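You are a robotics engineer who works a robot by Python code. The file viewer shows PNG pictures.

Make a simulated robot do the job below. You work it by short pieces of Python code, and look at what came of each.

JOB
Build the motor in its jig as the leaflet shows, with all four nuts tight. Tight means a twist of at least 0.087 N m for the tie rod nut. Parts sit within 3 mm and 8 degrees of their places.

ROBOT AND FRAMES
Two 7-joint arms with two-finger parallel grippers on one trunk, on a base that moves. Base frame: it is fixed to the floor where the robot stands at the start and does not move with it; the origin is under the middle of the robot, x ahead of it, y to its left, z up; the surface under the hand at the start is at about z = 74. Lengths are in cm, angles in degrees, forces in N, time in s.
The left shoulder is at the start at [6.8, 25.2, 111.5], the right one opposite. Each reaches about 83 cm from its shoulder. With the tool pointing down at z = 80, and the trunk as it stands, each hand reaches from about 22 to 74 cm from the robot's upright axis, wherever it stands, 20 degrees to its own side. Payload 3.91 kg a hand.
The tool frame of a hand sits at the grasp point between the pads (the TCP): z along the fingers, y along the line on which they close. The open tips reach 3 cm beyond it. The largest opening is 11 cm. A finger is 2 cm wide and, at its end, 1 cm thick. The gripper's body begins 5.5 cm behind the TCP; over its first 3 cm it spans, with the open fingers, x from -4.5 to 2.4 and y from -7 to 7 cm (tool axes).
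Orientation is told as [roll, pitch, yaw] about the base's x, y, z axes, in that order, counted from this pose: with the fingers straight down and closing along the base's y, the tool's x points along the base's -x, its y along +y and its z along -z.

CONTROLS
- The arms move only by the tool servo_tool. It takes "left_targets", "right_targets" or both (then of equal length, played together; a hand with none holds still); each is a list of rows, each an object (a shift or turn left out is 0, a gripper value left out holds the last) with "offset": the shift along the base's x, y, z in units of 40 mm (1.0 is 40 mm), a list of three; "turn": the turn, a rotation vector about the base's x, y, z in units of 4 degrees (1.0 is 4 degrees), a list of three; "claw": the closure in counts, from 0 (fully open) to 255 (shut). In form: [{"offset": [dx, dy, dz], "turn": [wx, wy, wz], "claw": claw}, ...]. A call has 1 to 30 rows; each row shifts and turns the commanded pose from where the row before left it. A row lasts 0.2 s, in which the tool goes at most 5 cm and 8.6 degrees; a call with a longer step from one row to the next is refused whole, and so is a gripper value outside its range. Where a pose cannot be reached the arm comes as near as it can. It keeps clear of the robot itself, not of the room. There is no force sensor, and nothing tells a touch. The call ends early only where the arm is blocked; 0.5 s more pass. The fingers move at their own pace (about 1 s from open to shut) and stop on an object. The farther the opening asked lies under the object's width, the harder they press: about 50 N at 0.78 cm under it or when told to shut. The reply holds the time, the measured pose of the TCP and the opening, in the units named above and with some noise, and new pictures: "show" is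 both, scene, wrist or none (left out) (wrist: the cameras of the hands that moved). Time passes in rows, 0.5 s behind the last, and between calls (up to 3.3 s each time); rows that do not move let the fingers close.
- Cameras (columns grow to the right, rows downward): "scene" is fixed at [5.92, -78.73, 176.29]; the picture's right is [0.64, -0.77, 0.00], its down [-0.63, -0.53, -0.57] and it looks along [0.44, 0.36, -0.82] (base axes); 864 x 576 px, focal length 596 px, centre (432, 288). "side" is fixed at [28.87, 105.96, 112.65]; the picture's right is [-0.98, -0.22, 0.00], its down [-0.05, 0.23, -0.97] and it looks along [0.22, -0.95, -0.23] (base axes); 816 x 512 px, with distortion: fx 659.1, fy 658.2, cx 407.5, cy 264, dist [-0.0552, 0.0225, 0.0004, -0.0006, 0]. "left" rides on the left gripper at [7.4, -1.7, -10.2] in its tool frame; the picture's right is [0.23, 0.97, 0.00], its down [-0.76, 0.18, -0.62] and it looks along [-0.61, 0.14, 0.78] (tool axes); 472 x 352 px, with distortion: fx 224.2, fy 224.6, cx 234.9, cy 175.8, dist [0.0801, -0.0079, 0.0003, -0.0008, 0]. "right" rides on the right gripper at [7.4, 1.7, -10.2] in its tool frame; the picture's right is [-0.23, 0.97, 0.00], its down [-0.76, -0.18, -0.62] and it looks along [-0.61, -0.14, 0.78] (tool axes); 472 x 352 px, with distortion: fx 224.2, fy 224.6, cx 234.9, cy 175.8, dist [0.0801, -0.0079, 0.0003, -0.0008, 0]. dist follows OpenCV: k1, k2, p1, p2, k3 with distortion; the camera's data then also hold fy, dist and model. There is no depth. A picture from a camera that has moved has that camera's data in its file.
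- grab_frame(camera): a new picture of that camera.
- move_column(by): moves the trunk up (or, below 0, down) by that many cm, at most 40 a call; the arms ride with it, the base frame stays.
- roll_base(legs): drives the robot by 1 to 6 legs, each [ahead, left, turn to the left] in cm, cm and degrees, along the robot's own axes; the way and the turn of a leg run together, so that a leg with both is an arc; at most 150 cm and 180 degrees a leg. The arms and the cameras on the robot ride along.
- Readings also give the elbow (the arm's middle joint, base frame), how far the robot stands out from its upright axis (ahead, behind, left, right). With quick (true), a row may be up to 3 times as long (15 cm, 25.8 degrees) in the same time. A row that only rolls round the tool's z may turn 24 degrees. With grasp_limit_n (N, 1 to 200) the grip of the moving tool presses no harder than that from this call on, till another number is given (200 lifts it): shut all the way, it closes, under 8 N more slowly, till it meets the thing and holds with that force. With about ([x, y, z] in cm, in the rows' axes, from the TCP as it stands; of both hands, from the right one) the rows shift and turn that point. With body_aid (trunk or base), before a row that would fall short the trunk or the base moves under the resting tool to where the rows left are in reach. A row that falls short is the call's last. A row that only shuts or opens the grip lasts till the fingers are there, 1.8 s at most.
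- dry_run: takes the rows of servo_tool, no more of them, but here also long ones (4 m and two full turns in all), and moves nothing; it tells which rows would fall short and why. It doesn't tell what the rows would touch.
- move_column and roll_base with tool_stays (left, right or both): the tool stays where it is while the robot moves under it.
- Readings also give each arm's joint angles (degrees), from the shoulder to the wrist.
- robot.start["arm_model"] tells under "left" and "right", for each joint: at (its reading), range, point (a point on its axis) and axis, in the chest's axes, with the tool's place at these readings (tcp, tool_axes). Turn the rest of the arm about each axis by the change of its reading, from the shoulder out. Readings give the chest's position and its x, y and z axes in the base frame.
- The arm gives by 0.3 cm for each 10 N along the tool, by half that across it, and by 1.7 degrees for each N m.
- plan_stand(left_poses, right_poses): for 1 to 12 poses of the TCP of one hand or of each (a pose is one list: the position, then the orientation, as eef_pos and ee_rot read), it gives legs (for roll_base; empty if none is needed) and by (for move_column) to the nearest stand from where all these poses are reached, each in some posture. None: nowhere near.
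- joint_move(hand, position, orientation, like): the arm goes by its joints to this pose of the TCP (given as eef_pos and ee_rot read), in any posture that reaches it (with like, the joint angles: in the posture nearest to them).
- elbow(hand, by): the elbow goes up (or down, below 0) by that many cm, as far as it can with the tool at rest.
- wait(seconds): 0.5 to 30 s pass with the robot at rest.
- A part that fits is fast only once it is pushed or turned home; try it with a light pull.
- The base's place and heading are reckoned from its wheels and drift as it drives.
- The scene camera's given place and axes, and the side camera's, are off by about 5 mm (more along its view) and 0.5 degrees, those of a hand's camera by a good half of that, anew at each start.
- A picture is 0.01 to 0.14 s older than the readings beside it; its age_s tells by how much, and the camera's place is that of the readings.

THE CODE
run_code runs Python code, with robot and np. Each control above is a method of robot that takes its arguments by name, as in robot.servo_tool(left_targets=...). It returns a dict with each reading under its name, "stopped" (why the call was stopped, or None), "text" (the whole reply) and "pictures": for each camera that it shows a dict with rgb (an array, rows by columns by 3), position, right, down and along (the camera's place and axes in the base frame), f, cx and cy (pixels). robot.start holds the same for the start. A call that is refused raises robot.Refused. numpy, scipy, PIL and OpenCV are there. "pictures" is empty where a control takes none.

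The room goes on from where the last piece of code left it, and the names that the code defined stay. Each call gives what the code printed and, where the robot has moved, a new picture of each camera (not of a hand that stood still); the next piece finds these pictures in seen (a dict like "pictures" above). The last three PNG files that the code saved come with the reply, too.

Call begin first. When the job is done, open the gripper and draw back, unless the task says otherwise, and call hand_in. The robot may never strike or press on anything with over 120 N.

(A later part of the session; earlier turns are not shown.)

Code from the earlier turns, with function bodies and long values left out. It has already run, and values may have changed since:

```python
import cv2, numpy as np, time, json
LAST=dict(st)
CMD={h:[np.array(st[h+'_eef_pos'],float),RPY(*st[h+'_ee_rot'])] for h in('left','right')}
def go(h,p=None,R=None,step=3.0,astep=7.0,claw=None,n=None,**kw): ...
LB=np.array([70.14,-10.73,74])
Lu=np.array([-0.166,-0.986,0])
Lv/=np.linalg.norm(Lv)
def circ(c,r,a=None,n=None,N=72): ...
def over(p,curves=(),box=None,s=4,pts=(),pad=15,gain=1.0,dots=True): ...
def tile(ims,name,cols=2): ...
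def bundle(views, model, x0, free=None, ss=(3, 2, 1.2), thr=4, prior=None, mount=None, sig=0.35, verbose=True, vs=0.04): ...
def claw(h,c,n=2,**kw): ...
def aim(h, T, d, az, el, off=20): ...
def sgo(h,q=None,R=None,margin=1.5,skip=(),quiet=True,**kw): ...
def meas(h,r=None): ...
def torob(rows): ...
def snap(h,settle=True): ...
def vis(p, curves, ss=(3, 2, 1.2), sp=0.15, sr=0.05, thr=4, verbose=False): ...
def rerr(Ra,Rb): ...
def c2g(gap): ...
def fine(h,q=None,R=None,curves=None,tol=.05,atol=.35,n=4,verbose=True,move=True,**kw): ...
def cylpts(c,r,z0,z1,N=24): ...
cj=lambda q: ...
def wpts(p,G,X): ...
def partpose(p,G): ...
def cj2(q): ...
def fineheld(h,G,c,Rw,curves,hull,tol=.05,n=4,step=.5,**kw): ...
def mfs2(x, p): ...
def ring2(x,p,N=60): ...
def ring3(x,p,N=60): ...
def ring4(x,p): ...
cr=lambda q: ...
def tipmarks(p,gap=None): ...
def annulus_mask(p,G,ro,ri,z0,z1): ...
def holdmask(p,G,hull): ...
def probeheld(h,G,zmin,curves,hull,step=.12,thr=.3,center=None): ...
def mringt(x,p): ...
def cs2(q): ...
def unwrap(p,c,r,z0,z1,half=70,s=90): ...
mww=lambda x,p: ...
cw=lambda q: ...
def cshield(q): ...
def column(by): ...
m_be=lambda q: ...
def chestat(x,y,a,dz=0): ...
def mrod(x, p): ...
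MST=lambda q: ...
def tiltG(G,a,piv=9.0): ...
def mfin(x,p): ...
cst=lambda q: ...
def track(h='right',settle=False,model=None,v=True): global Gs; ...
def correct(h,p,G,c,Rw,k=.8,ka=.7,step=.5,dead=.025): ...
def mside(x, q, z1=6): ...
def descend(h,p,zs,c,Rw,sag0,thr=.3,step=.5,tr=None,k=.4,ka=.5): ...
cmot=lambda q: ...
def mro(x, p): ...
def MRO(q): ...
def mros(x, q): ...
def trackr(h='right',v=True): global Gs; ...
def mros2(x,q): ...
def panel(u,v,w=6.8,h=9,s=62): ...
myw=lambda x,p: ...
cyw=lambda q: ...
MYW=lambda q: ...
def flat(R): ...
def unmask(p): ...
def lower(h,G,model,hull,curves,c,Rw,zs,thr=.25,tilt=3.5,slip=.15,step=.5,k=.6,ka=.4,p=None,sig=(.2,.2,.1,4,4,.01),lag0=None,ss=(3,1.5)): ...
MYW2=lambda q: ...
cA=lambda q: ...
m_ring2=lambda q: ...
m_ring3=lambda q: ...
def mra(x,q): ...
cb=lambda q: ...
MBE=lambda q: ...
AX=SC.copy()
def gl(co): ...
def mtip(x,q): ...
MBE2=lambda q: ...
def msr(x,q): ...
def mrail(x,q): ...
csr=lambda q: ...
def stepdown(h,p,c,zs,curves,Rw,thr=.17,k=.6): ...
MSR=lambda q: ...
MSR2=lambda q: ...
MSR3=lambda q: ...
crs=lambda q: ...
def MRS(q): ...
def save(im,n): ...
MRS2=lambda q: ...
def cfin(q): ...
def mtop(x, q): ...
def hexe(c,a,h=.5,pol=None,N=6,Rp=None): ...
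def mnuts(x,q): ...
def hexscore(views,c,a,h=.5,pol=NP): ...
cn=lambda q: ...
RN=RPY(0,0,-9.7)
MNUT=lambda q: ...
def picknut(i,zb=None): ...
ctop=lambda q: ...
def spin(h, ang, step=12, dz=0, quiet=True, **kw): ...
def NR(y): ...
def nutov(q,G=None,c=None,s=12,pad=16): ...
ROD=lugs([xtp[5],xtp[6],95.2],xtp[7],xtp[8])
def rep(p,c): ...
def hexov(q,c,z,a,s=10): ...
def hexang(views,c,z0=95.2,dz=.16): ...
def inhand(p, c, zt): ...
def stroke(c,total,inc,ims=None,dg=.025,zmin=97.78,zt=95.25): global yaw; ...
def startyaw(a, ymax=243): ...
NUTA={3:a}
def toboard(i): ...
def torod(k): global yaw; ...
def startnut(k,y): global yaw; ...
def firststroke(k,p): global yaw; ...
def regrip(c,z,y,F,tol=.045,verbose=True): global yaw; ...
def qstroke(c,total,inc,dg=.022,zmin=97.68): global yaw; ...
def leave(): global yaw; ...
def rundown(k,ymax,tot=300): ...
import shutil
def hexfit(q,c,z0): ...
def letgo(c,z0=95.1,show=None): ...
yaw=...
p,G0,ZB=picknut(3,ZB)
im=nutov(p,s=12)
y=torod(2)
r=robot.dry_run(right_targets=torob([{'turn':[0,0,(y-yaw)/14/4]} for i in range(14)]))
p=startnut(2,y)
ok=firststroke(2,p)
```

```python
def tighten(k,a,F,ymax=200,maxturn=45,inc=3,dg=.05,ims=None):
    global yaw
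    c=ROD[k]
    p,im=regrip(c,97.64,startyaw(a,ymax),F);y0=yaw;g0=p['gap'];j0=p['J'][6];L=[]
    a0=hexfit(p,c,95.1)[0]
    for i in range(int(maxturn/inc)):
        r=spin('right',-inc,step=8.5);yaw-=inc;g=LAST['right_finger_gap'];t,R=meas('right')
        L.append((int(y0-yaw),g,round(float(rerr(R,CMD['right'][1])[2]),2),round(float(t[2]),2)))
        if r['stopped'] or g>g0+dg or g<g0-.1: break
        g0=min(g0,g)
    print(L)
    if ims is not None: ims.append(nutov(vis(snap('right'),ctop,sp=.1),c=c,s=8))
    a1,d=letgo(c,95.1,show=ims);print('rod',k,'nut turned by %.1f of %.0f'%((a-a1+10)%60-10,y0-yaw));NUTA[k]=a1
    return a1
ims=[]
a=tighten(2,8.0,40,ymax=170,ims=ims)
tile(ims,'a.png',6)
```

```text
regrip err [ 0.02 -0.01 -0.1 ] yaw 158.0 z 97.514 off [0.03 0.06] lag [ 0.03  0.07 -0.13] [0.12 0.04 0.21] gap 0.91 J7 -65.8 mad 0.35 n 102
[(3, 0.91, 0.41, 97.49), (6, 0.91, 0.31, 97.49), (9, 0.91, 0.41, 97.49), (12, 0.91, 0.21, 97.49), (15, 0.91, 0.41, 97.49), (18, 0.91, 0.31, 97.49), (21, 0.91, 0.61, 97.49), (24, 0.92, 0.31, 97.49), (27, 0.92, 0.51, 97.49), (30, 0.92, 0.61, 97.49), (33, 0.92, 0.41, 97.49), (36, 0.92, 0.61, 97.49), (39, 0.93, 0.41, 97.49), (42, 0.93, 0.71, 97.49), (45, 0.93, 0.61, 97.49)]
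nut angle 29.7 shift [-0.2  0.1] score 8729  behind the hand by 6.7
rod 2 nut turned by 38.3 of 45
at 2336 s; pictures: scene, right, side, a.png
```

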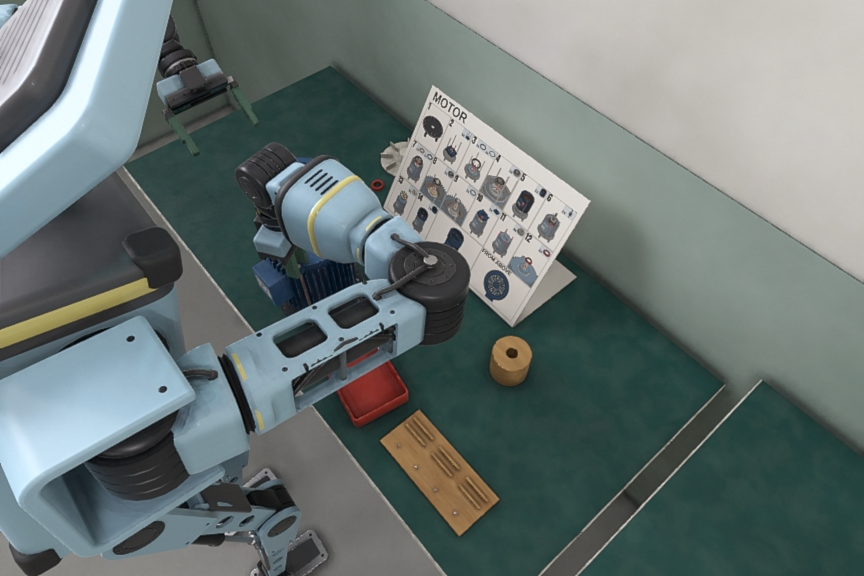

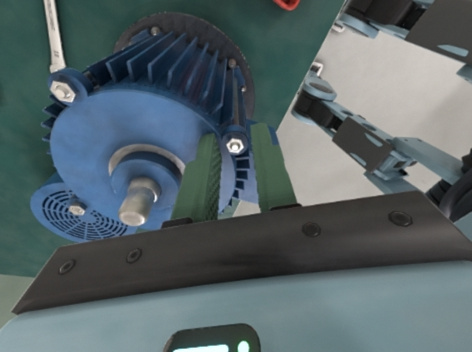

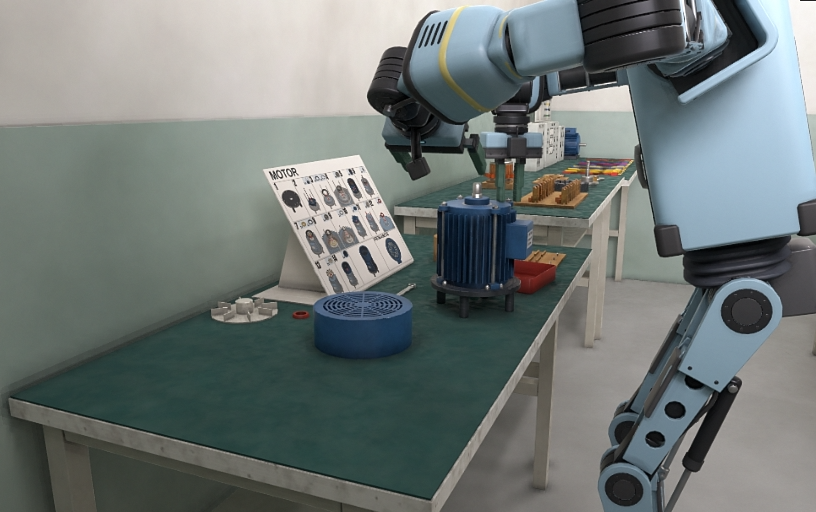

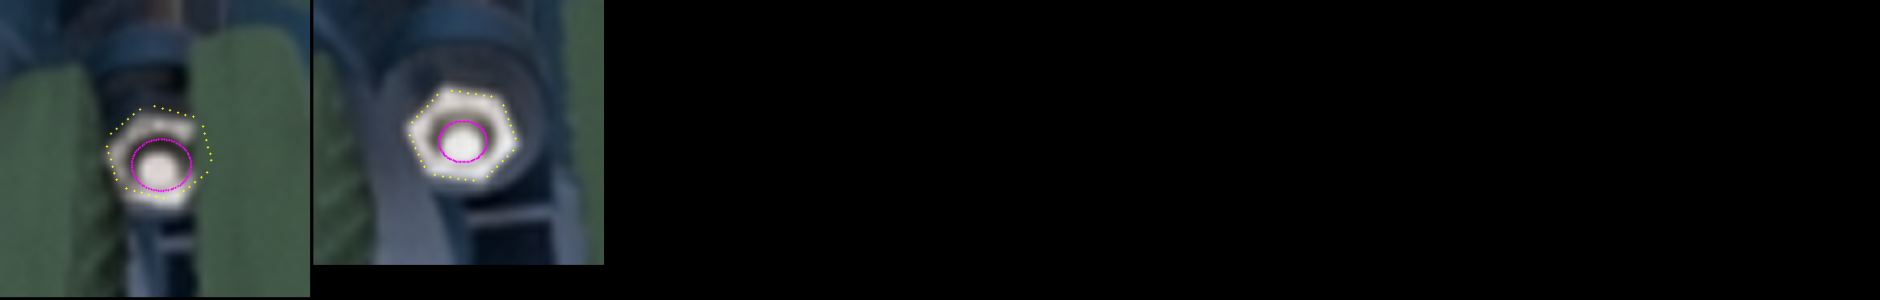

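```python
ims=[]
a=tighten(2,a,25,ymax=190,maxturn=30,ims=ims)
tile(ims,'a.png',6)
```

```text
regrip err [-0.03 -0.04 -0.06] yaw 179.7 z 97.581 off [-0.03  0.01] lag [-0.01  0.02 -0.06] [ 0.06 -0.08  0.1 ] gap 0.92 J7 -87.1 mad 0.42 n 100
[(3, 0.92, 0.31, 97.55), (6, 0.93, 0.41, 97.55), (9, 0.95, 0.31, 97.55), (12, 0.96, 0.61, 97.59), (15, 0.99, 0.21, 97.59)]
nut angle 28.3 shift [-0.4 -0.1] score 4753  behind the hand by 13.6
rod 2 nut turned by 1.4 of 15
at 2346 s; pictures: scene, right, side, a.png
```

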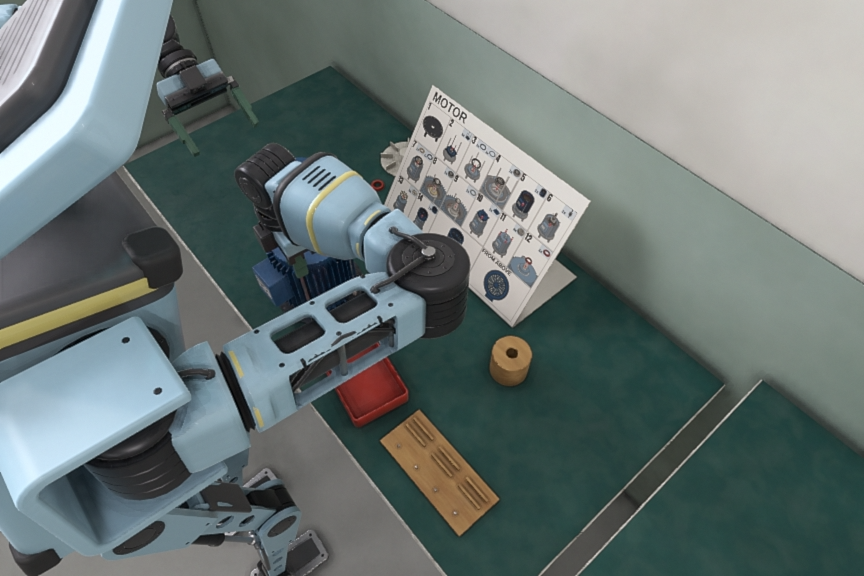

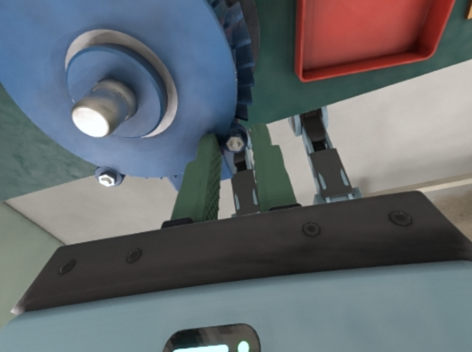

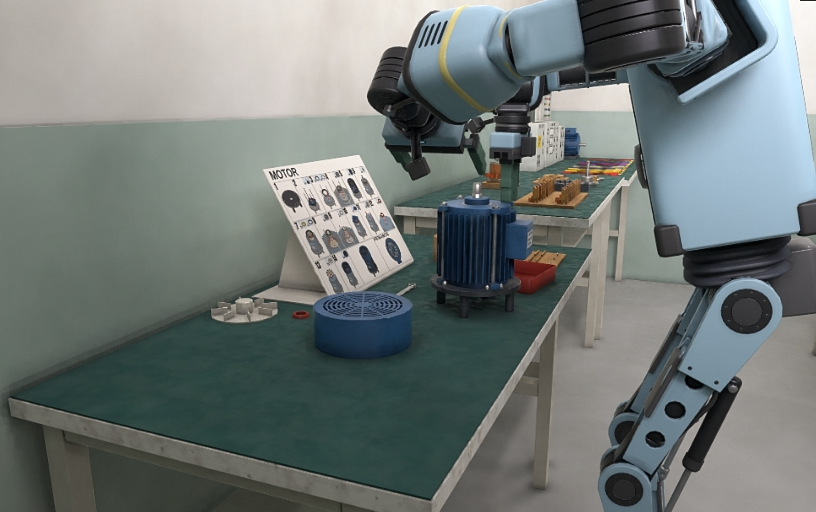

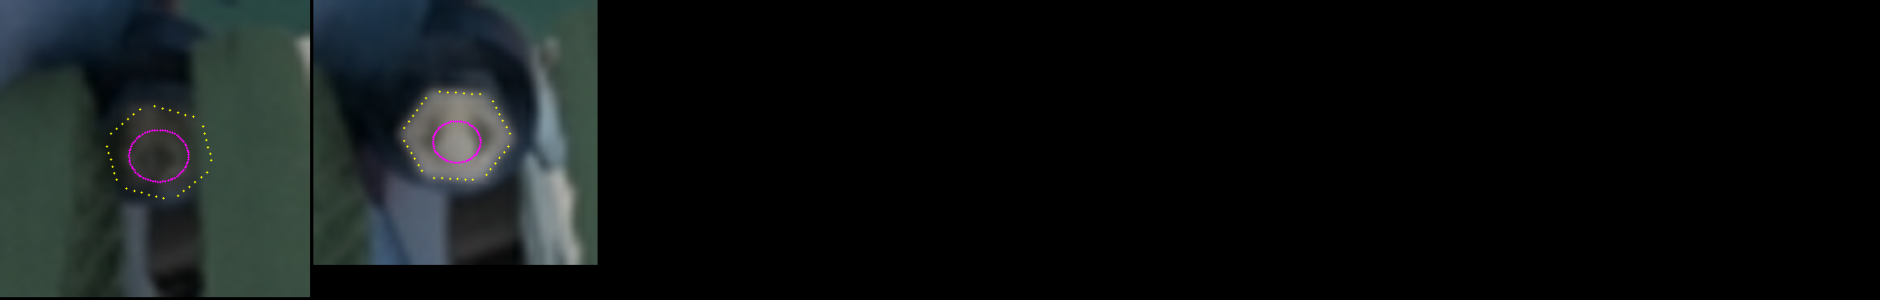

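```python
def hop(k,y):
    global yaw
    claw('right',c2g(2.1),n=1,grasp_limit_n=200)
    go('right',CMD['right'][0]+[0,0,3],step=1,quiet=True)
    sgo('right',[*CMD['right'][0][:2],104],skip=('rods','motor'))
    sgo('right',[*ROD[k][:2],104])
    spin('right',y-yaw,step=20);yaw=y
    sgo('right',[*ROD[k][:2],99.3],NR(yaw),skip=('rods','motor'))
    p=fine('right',[*ROD[k][:2],98.4],NR(yaw),curves=ctop,step=.5,tol=.06,n=2)
    return letgo(ROD[k])[0]
ims=[]
k=0;a=hop(k,startyaw(NUTA[k],225));print('was',NUTA[k])
a=tighten(k,a,40,ymax=235,dg=.025,ims=ims)
a=tighten(k,a,25,ymax=235,maxturn=24,ims=ims)
tile(ims,'a.png',6)
```

```text
fine right [ 49.16 -14.56  98.4 ] err [-0.002, -0.049, -0.001] [ 0.13  0.   -0.09] it 2 mad 0.32 n 168 [99.1, -8.6, -93.4, 73.5, 85.6, -85.9, -107.8] [37.45, -42.93, 120.05]
nut angle 33.1 shift [0.2 0. ] score 7458  behind the hand by 2.8
was 30.3
regrip err [-0.04  0.   -0.02] yaw 183.1 z 97.628 off [-0.03  0.  ] lag [-0.02  0.01 -0.01] [ 0.06 -0.01 -0.14] gap 0.89 J7 -110.6 mad 0.35 n 136
[(3, 0.89, 0.41, 97.68), (6, 0.9, 0.41, 97.68), (9, 0.9, 0.41, 97.69), (12, 0.9, 0.51, 97.69), (15, 0.92, 0.61, 97.69)]
nut angle 23.4 shift [0.2 0.1] score 8218  behind the hand by 5.3
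rod 0 nut turned by 9.7 of 15
regrip err [0.03 0.   0.02] yaw 233.4 z 97.631 off [-0.03  0.03] lag [-0.04  0.04 -0.01] [-0.   -0.04  0.11] gap 0.9 J7 -160.8 mad 0.26 n 184
[(3, 0.9, 0.41, 97.69), (6, 0.91, 0.41, 97.69), (9, 0.91, 0.61, 97.69), (12, 0.91, 0.21, 97.69), (15, 0.91, 0.71, 97.69), (18, 0.95, 0.31, 97.69), (21, 0.96, 0.51, 97.69)]
nut angle 14.5 shift [-0.2  0.4] score 5968  behind the hand by 12.1
rod 0 nut turned by 8.9 of 21
at 2381 s; pictures: scene, right, side, a.png
```

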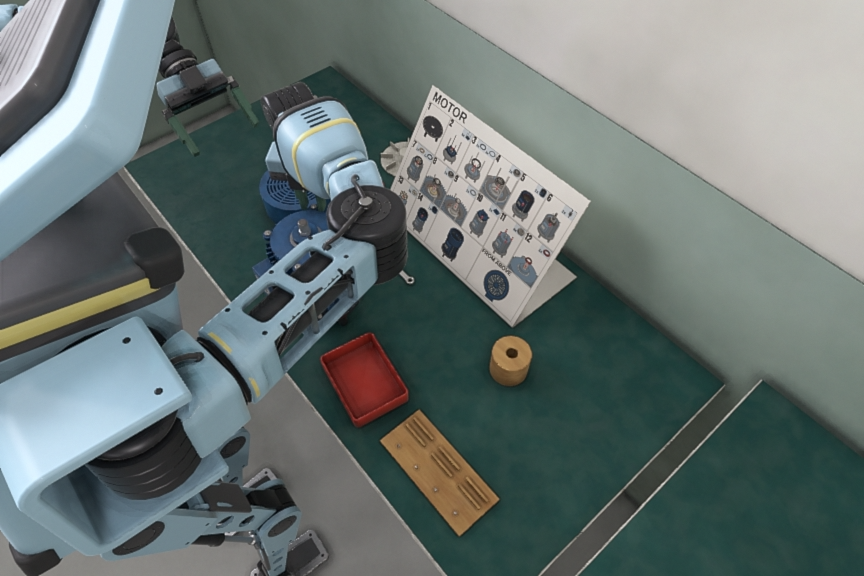

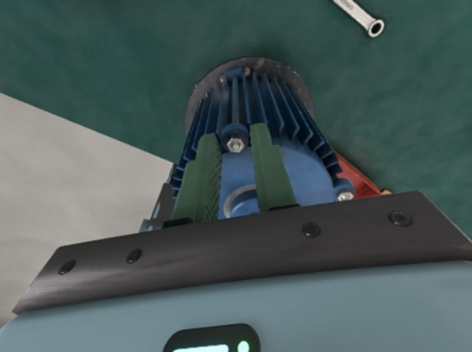

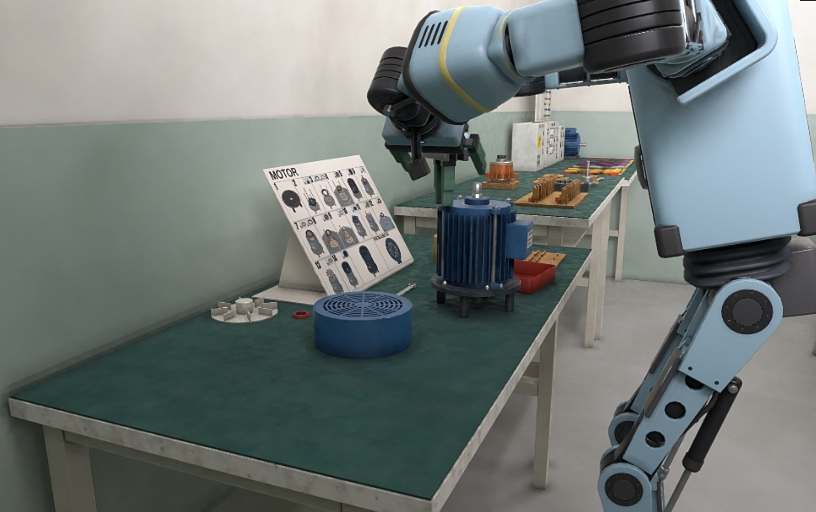

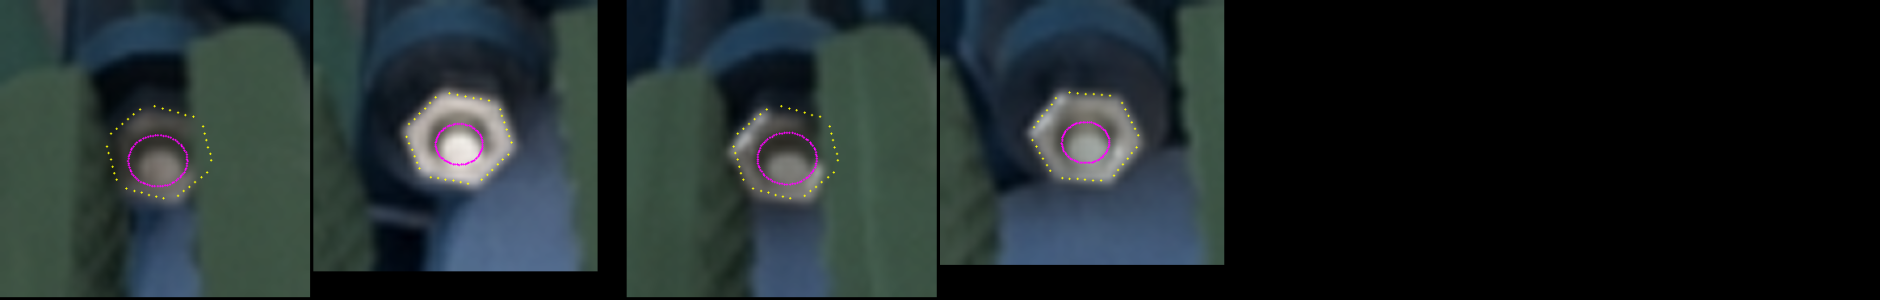

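```python
def freelag(n=14,inc=3):
    global yaw
    go('right',[*CMD['right'][0][:2],98.2],quiet=True);spin('right',n*inc+3,step=20);yaw+=n*inc+3;L=[]
    for i in range(n+1):
        spin('right',-inc,step=8.5);yaw-=inc;L.append(rerr(meas('right')[1],CMD['right'][1])[2])
    print('free lag',np.round(L,2).tolist(),'mean %.2f'%np.mean(L[1:]));return np.mean(L[1:])
spin('right',-30,step=20);yaw-=30
fl=freelag()
ims=[]
a=tighten(0,a,45,ymax=235,maxturn=30,dg=.06,ims=ims)
tile(ims,'a.png',6)
```

```text
free lag [0.11, 0.01, 0.01, -0.09, -0.09, 0.21, 0.11, -0.09, 0.11, -0.09, -0.19, 0.21, 0.01, 0.01, -0.19] mean -0.00
regrip err [-0.02  0.02  0.05] yaw 224.5 z 97.700 off [-0.01  0.04] lag [-0.01  0.02  0.06] [-0.   -0.16 -0.04] gap 0.91 J7 -152.0 mad 0.25 n 166
[(3, 0.91, 0.61, 97.69), (6, 0.91, 0.21, 97.69), (9, 0.91, 0.61, 97.69), (12, 0.91, 0.51, 97.69), (15, 0.91, 0.31, 97.69), (18, 0.92, 0.61, 97.69), (21, 0.91, 0.41, 97.69), (24, 0.92, 0.51, 97.69), (27, 0.92, 0.81, 97.69), (30, 0.92, 0.71, 97.69)]
nut angle 51.7 shift [-0.1  0.4] score 6028  behind the hand by 7.2
rod 0 nut turned by 22.8 of 30
at 2404 s; pictures: scene, right, side, a.png
```

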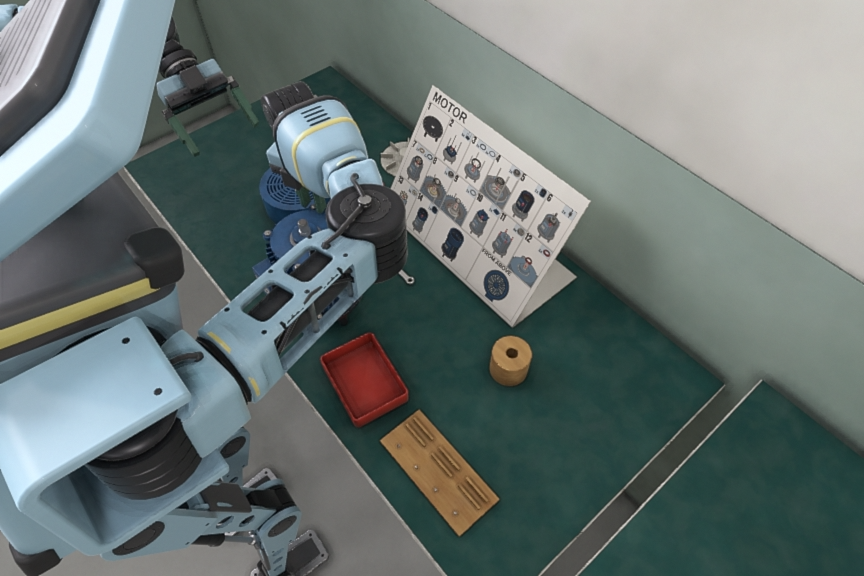

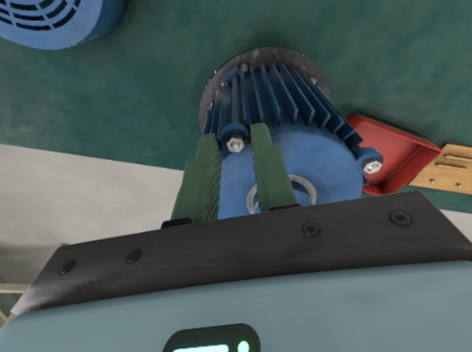

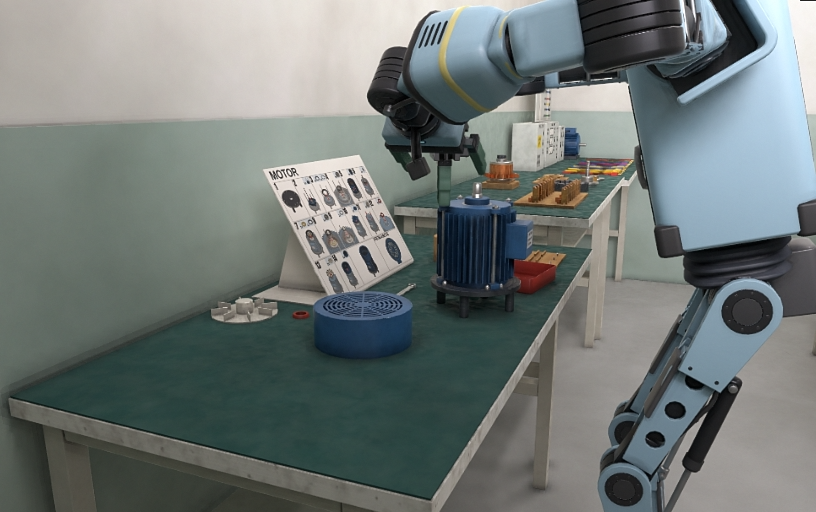

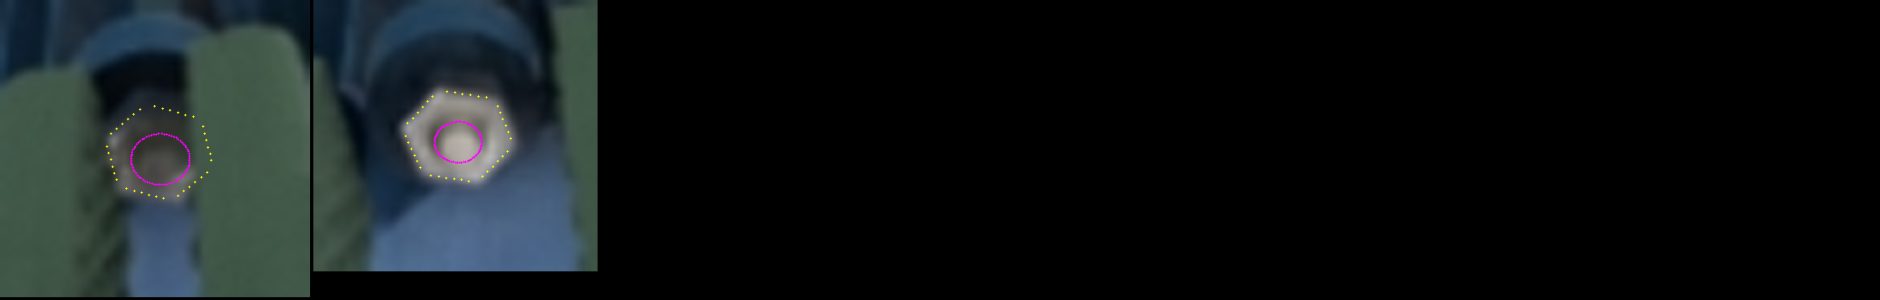

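```python
ims=[]
for k in (3,1):
    a=hop(k,startyaw(NUTA[k],238 if k==3 else 250));print('was',NUTA[k])
    a=tighten(k,a,42,ymax=242 if k==3 else 256,maxturn=33,dg=.06,ims=ims)
tile(ims,'a.png',6)
```

```text
fine right [ 47.5  -24.27  98.4 ] err [0.046, 0.008, 0.105] [-0.03 -0.06  0.11] it 0 mad 0.31 n 152 [99.4, 8.5, -93.3, 92.2, 84.7, -86.2, -163.5] [36.36, -52.72, 119.53]
nut angle 28.3 shift [-0.6  0. ] score 9906  behind the hand by 0.8
was 27.5
regrip err [-0.02 -0.04  0.  ] yaw 238.3 z 97.618 off [-0.06 -0.01] lag [-0.06 -0.01 -0.03] [-0.06  0.07  0.36] gap 0.9 J7 -164.5 mad 0.23 n 125
[(3, 0.9, 0.72, 97.61), (6, 0.9, 0.62, 97.61), (9, 0.91, 0.62, 97.61), (12, 0.9, 0.92, 97.61), (15, 0.91, 0.52, 97.61), (18, 0.9, 0.62, 97.61), (21, 0.91, 0.72, 97.61), (24, 0.91, 0.42, 97.61), (27, 0.91, 0.92, 97.61), (30, 0.91, 0.82, 97.61), (33, 0.91, 0.82, 97.61)]
nut angle 3.5 shift [-0.6 -0.2] score 5409  behind the hand by 8.2
rod 3 nut turned by 24.8 of 33
fine right [ 39.45 -12.9   98.4 ] err [-0.023, -0.04, -0.022] [0.09 0.06 0.32] it 1 mad 0.33 n 142 [99.3, -7.5, -94.7, 93.4, 84.5, -86.3, -106.5] [37.34, -43.42, 119.53]
nut angle 49.8 shift [ 0.4 -0.8] score 4393  behind the hand by 2.3
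was 47.5
regrip err [-0.03 -0.03  0.03] yaw 199.8 z 97.661 off [-0.03 -0.03] lag [-0.02 -0.03  0.02] [ 0.17  0.11 -0.03] gap 0.9 J7 -108.5 mad 0.31 n 129
[(3, 0.9, 0.31, 97.52), (6, 0.91, 0.41, 97.52), (9, 0.91, 0.31, 97.52), (12, 0.91, 0.41, 97.52), (15, 0.91, 0.51, 97.52), (18, 0.91, 0.61, 97.52), (21, 0.91, 0.21, 97.52), (24, 0.91, 0.61, 97.52), (27, 0.91, 0.41, 97.52), (30, 0.89, 0.71, 97.52), (33, 0.89, 0.61, 97.62)]
nut angle 23.2 shift [ 0.  -0.4] score 6100  behind the hand by 6.4
rod 1 nut turned by 26.6 of 33
at 2449 s; pictures: scene, right, side, a.png
```

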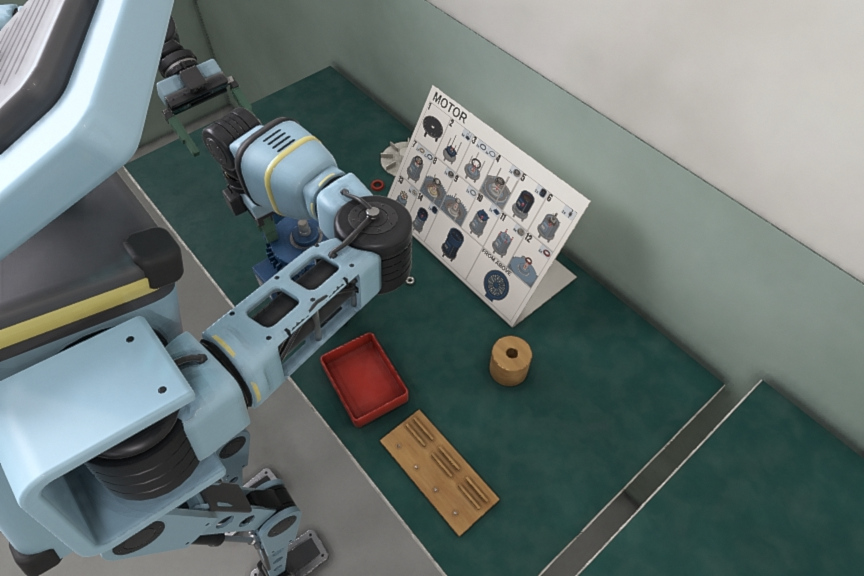

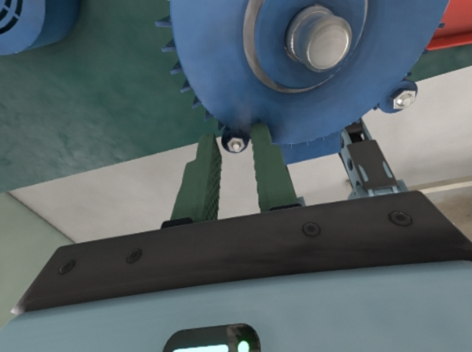

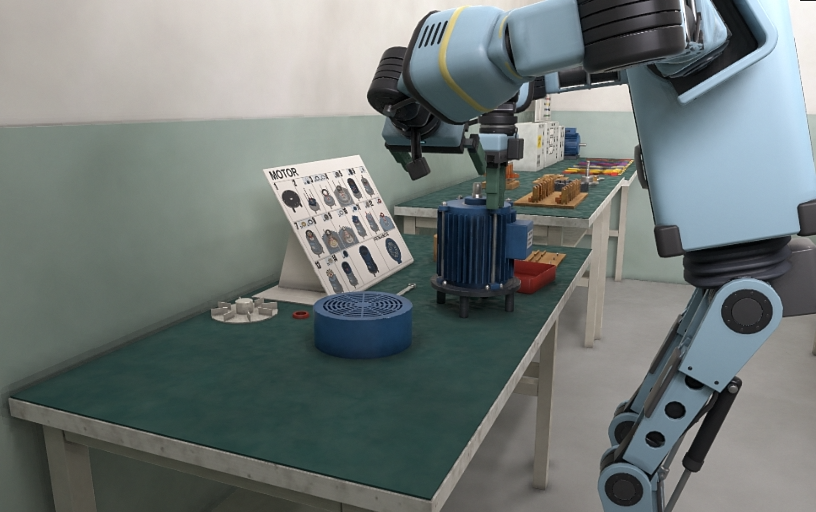

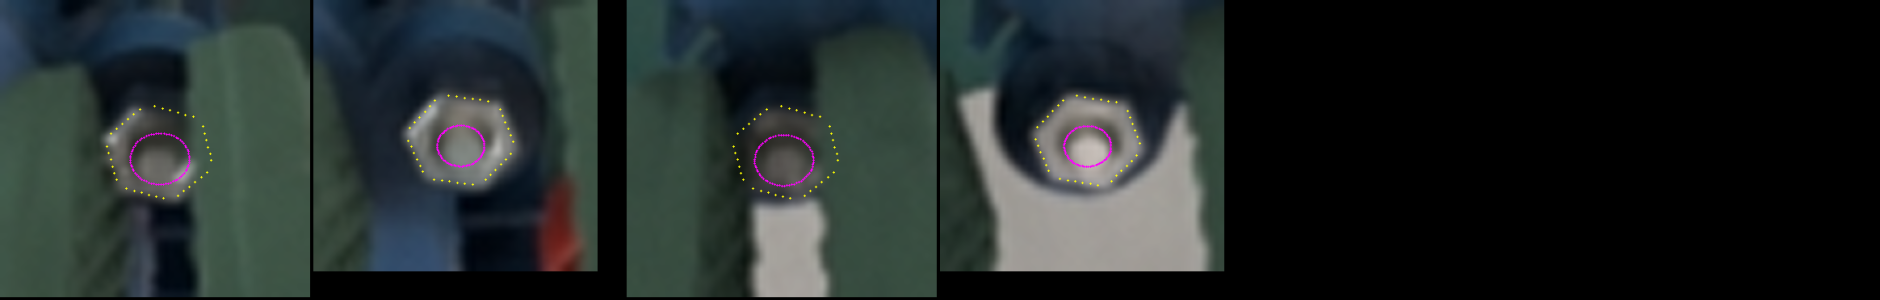

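```python
ims=[]
a=tighten(1,NUTA[1],22,ymax=200,maxturn=21,dg=.05,ims=ims)
for k in (2,3,0):
    ym={2:185,3:170,0:200}[k]
    a=hop(k,startyaw(NUTA[k],ym));print('was',NUTA[k])
    a=tighten(k,a,22,ymax=ym+6,maxturn=21,dg=.05,ims=ims)
tile(ims,'a.png',6)
```

```text
regrip err [-0.02  0.03 -0.  ] yaw 173.2 z 97.665 off [-0.02 -0.  ] lag [ 0.   -0.01  0.03] [-0.21 -0.07 -0.04] gap 0.93 J7 -82.0 mad 0.35 n 146
[(3, 0.94, 0.41, 97.57), (6, 0.93, 0.21, 97.57), (9, 0.95, 0.41, 97.57), (12, 0.97, -0.09, 97.57), (15, 1.0, 0.31, 97.53)]
nut angle 24.1 shift [-1.1 -2.4] score 9070  behind the hand by 15.9
rod 1 nut turned by -0.9 of 15
fine right [ 37.79 -22.61  98.4 ] err [-0.02, 0.022, 0.054] [ 0.07 -0.02  0.04] it 2 mad 0.53 n 121 [97.0, 9.5, -93.1, 111.3, 81.5, -88.7, -86.1] [35.96, -53.16, 118.68]
nut angle 28.0 shift [ 0.9 -2.6] score 3219  behind the hand by -0.3
was 28.3
regrip err [-0.01  0.05 -0.04] yaw 178.0 z 97.603 off [-0.03  0.01] lag [0.01 0.   0.  ] [ 0.06  0.02 -0.01] gap 0.9 J7 -85.8 mad 0.45 n 98
[(3, 0.91, 0.64, 97.49), (6, 0.96, 0.44, 97.49)]
nut angle 27.4 shift [-0.1 -0.4] score 3164  behind the hand by 5.4
rod 2 nut turned by 0.6 of 6
fine right [ 47.5  -24.27  98.4 ] err [0.088, 0.01, 0.112] [-0.09  0.23  0.13] it 2 mad 0.23 n 158 [97.4, 8.6, -90.6, 92.1, 82.9, -88.6, -79.9] [36.35, -52.87, 118.69]
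nut angle 3.7 shift [0.  0.2] score 7870  behind the hand by 0.2
was 3.5
regrip err [ 0.04 -0.04 -0.03] yaw 153.7 z 97.579 off [ 0.04 -0.01] lag [-0.   -0.09 -0.02] [ 0.12 -0.21 -0.1 ] gap 0.92 J7 -79.7 mad 0.30 n 153
[(3, 0.91, 0.01, 97.58), (6, 0.92, 0.71, 97.58), (9, 0.94, 0.31, 97.41), (12, 0.96, 0.61, 97.41), (15, 1.01, 0.11, 97.41)]
nut angle 2.8 shift [-0.1  0.4] score 9521  behind the hand by 14.1
rod 3 nut turned by 0.9 of 15
fine right [ 49.16 -14.56  98.4 ] err [-0.053, -0.008, -0.08] [-0.05 -0.04  0.07] it 2 mad 0.31 n 256 [97.3, -8.5, -91.1, 73.8, 83.0, -88.0, -69.2] [37.05, -43.29, 118.6]
nut angle 52.0 shift [0.4 0. ] score 9346  behind the hand by 0.3
was 51.7
regrip err [-0.04  0.08 -0.02] yaw 202.0 z 97.631 off [-0.02  0.03] lag [ 0.  0. -0.] [-0.04 -0.09  0.05] gap 0.93 J7 -129.5 mad 0.27 n 121
[(3, 0.93, 0.41, 97.6), (6, 0.9, 0.61, 97.6), (9, 0.96, 0.31, 97.6)]
nut angle 52.1 shift [-0.1  0.4] score 6241  behind the hand by 9.1
rod 0 nut turned by -0.1 of 9
at 2532 s; pictures: scene, right, side, a.png
```

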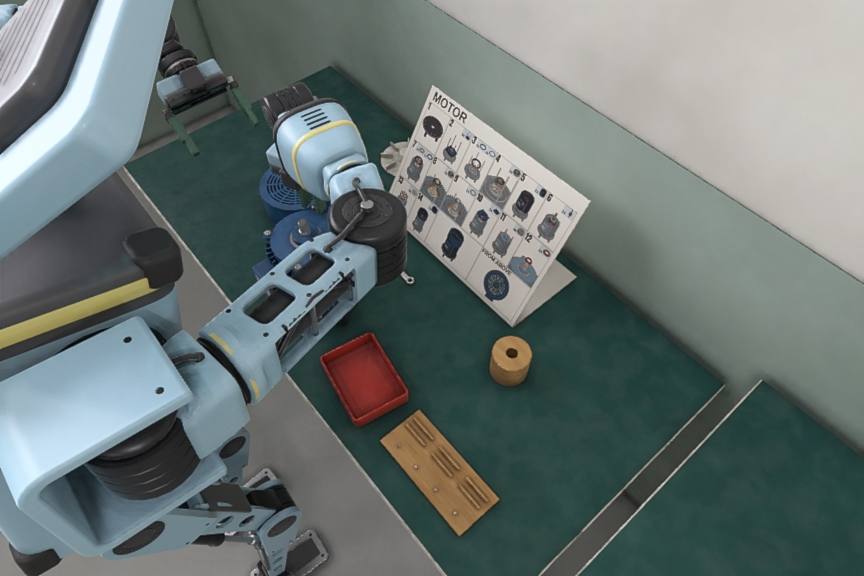

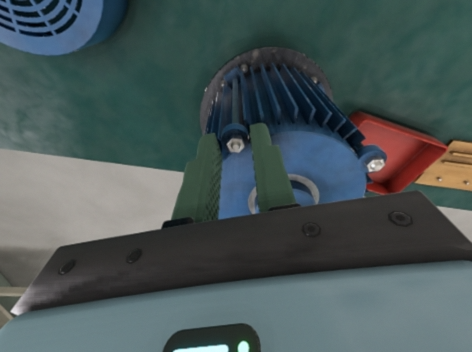

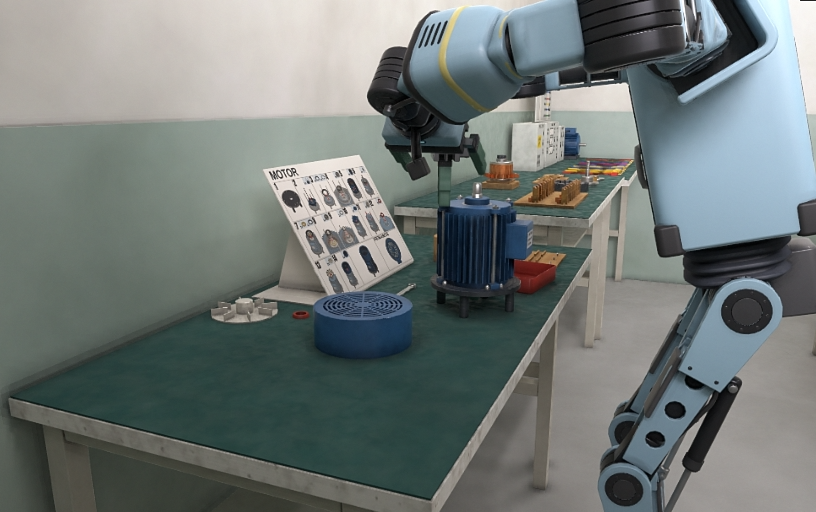

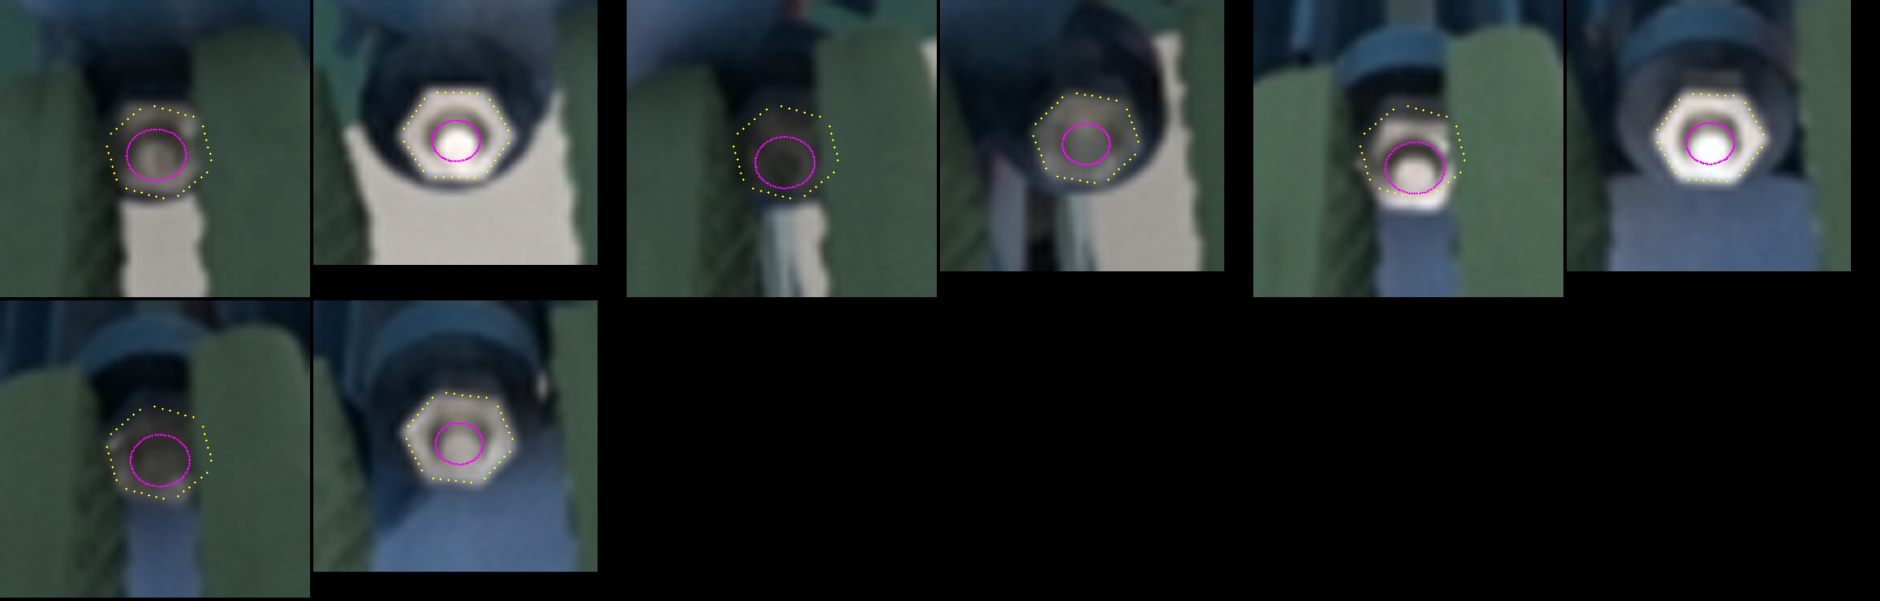

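```python
leave()
V=[]
for az,el in ((-10,55),(50,45),(-60,50),(20,25)):
    q,R=aim('right',[*AX,96.5],19,az,el)
    try:
        sgo('right',q+[0,0,max(0,104-q[2])],R);sgo('right',q,R,margin=1.0);V.append(vis(snap('right'),ctop,sp=.15))
    except RuntimeError as e: print(az,el,e)
xsh,Vc=bundle(V,lambda x,q: mtip(x,q)+ctop(q),[43.48,-18.55,98.45],ss=(2,1.2))
tile([over(q,mtip(xsh,q)+[circ([*xsh[:2],95.8],2.4)],s=7,pad=12) for q in Vc],'a.png',4)
```

```text
fit [43.47, -18.561, 98.527] 
 sd [0.008, 0.006, 0.01] n [226, 214, 203, 183] mad px 0.428 view corr [0.038, 0.047, 0.013, 0.017, 0.021, 0.034]
at 2551 s; pictures: scene, right, side, a.png
```

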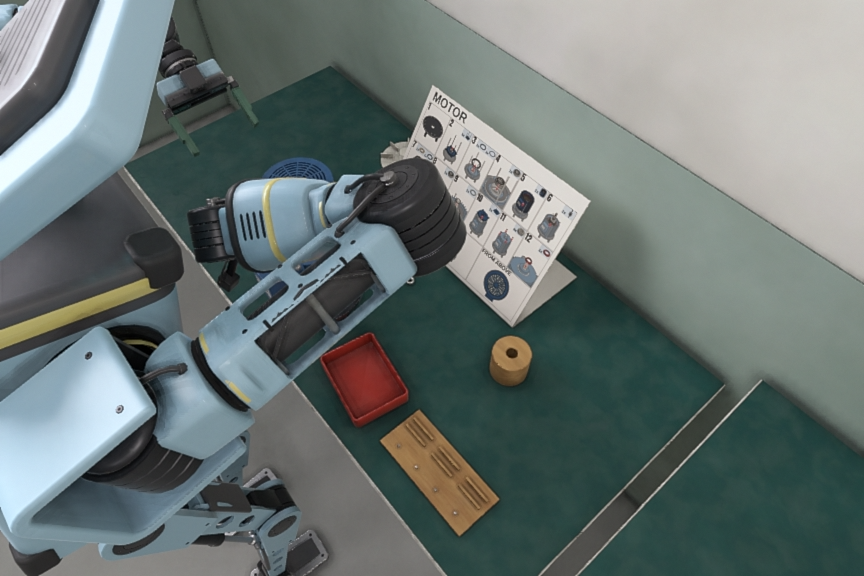

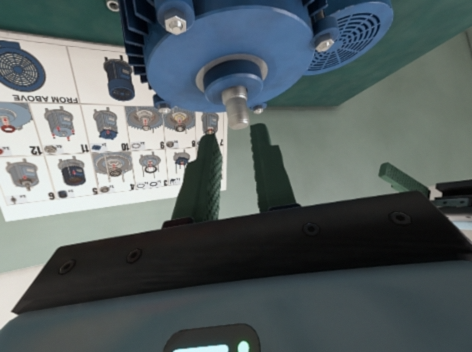

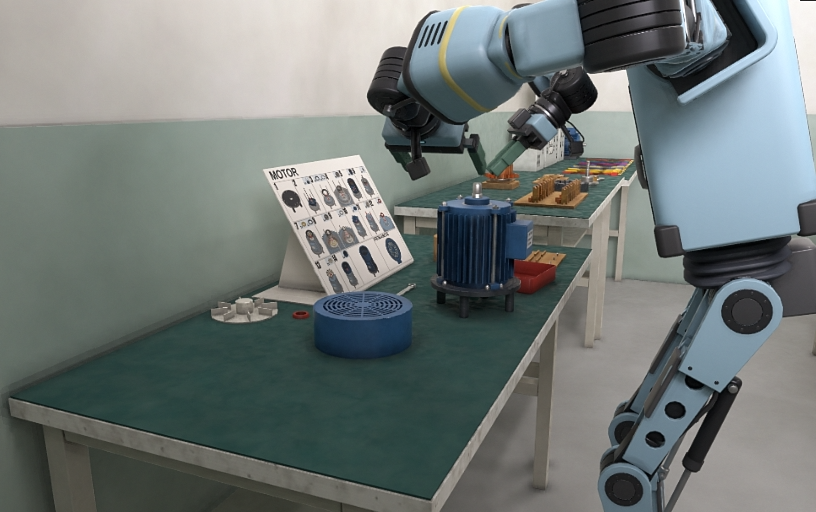

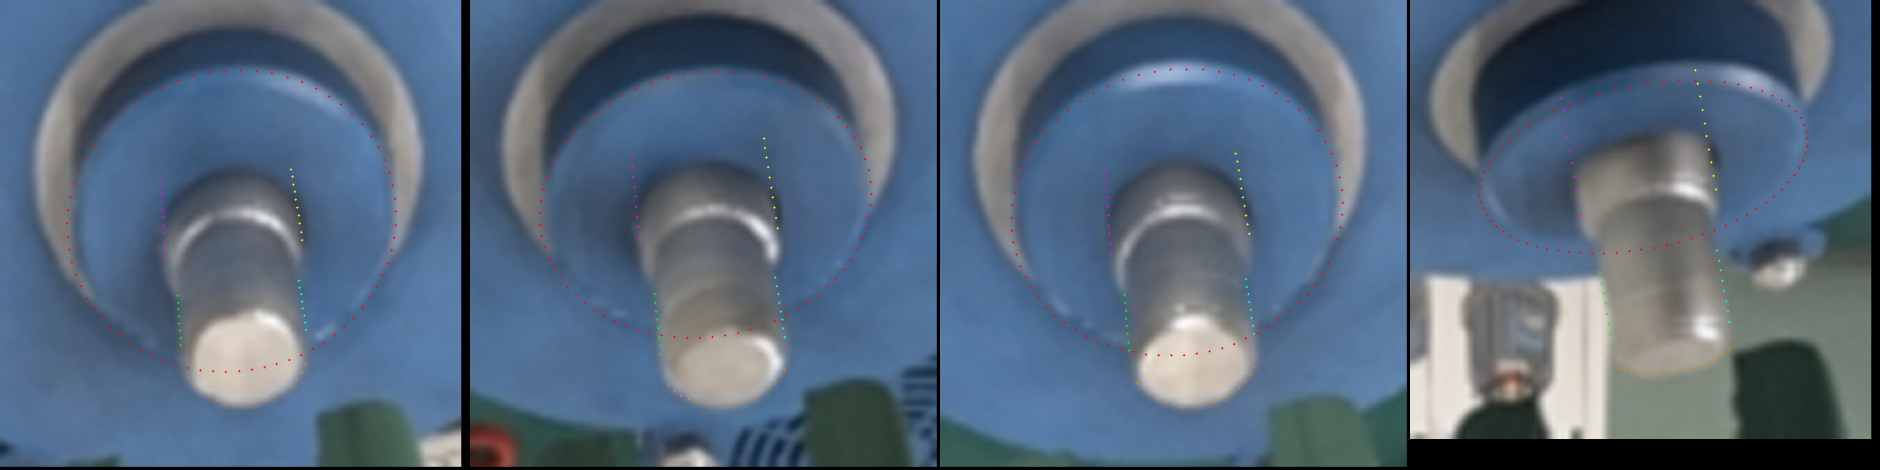

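```python
SH=np.array(xsh[:2])
sgo('right',[36,-40,106],RN);yaw=-9.7
print(LB,Lu,Lv)
ims=[]
for u,v,w,h in ((26.9,9,6.8,9),(33.6,9,6.8,9),(0.3,0.3,6.8,9),(7,0.3,6.8,9),(15,0.3,11,9),(29,0.3,11,9)):
    try: ims.append(panel(u,v,w,h,s=56))
    except Exception as e: print(u,v,e)
tile(ims,'a.png',3)
```

```text
[ 70.14 -10.73  74.  ] [-0.17 -0.99  0.  ] [ 0.48 -0.08  0.88]
26.9 9 5139
33.6 9 5623
0.3 0.3 8776
7 0.3 4474
15 0.3 7428
29 0.3 6190
at 2553 s; pictures: scene, right, side, a.png
```

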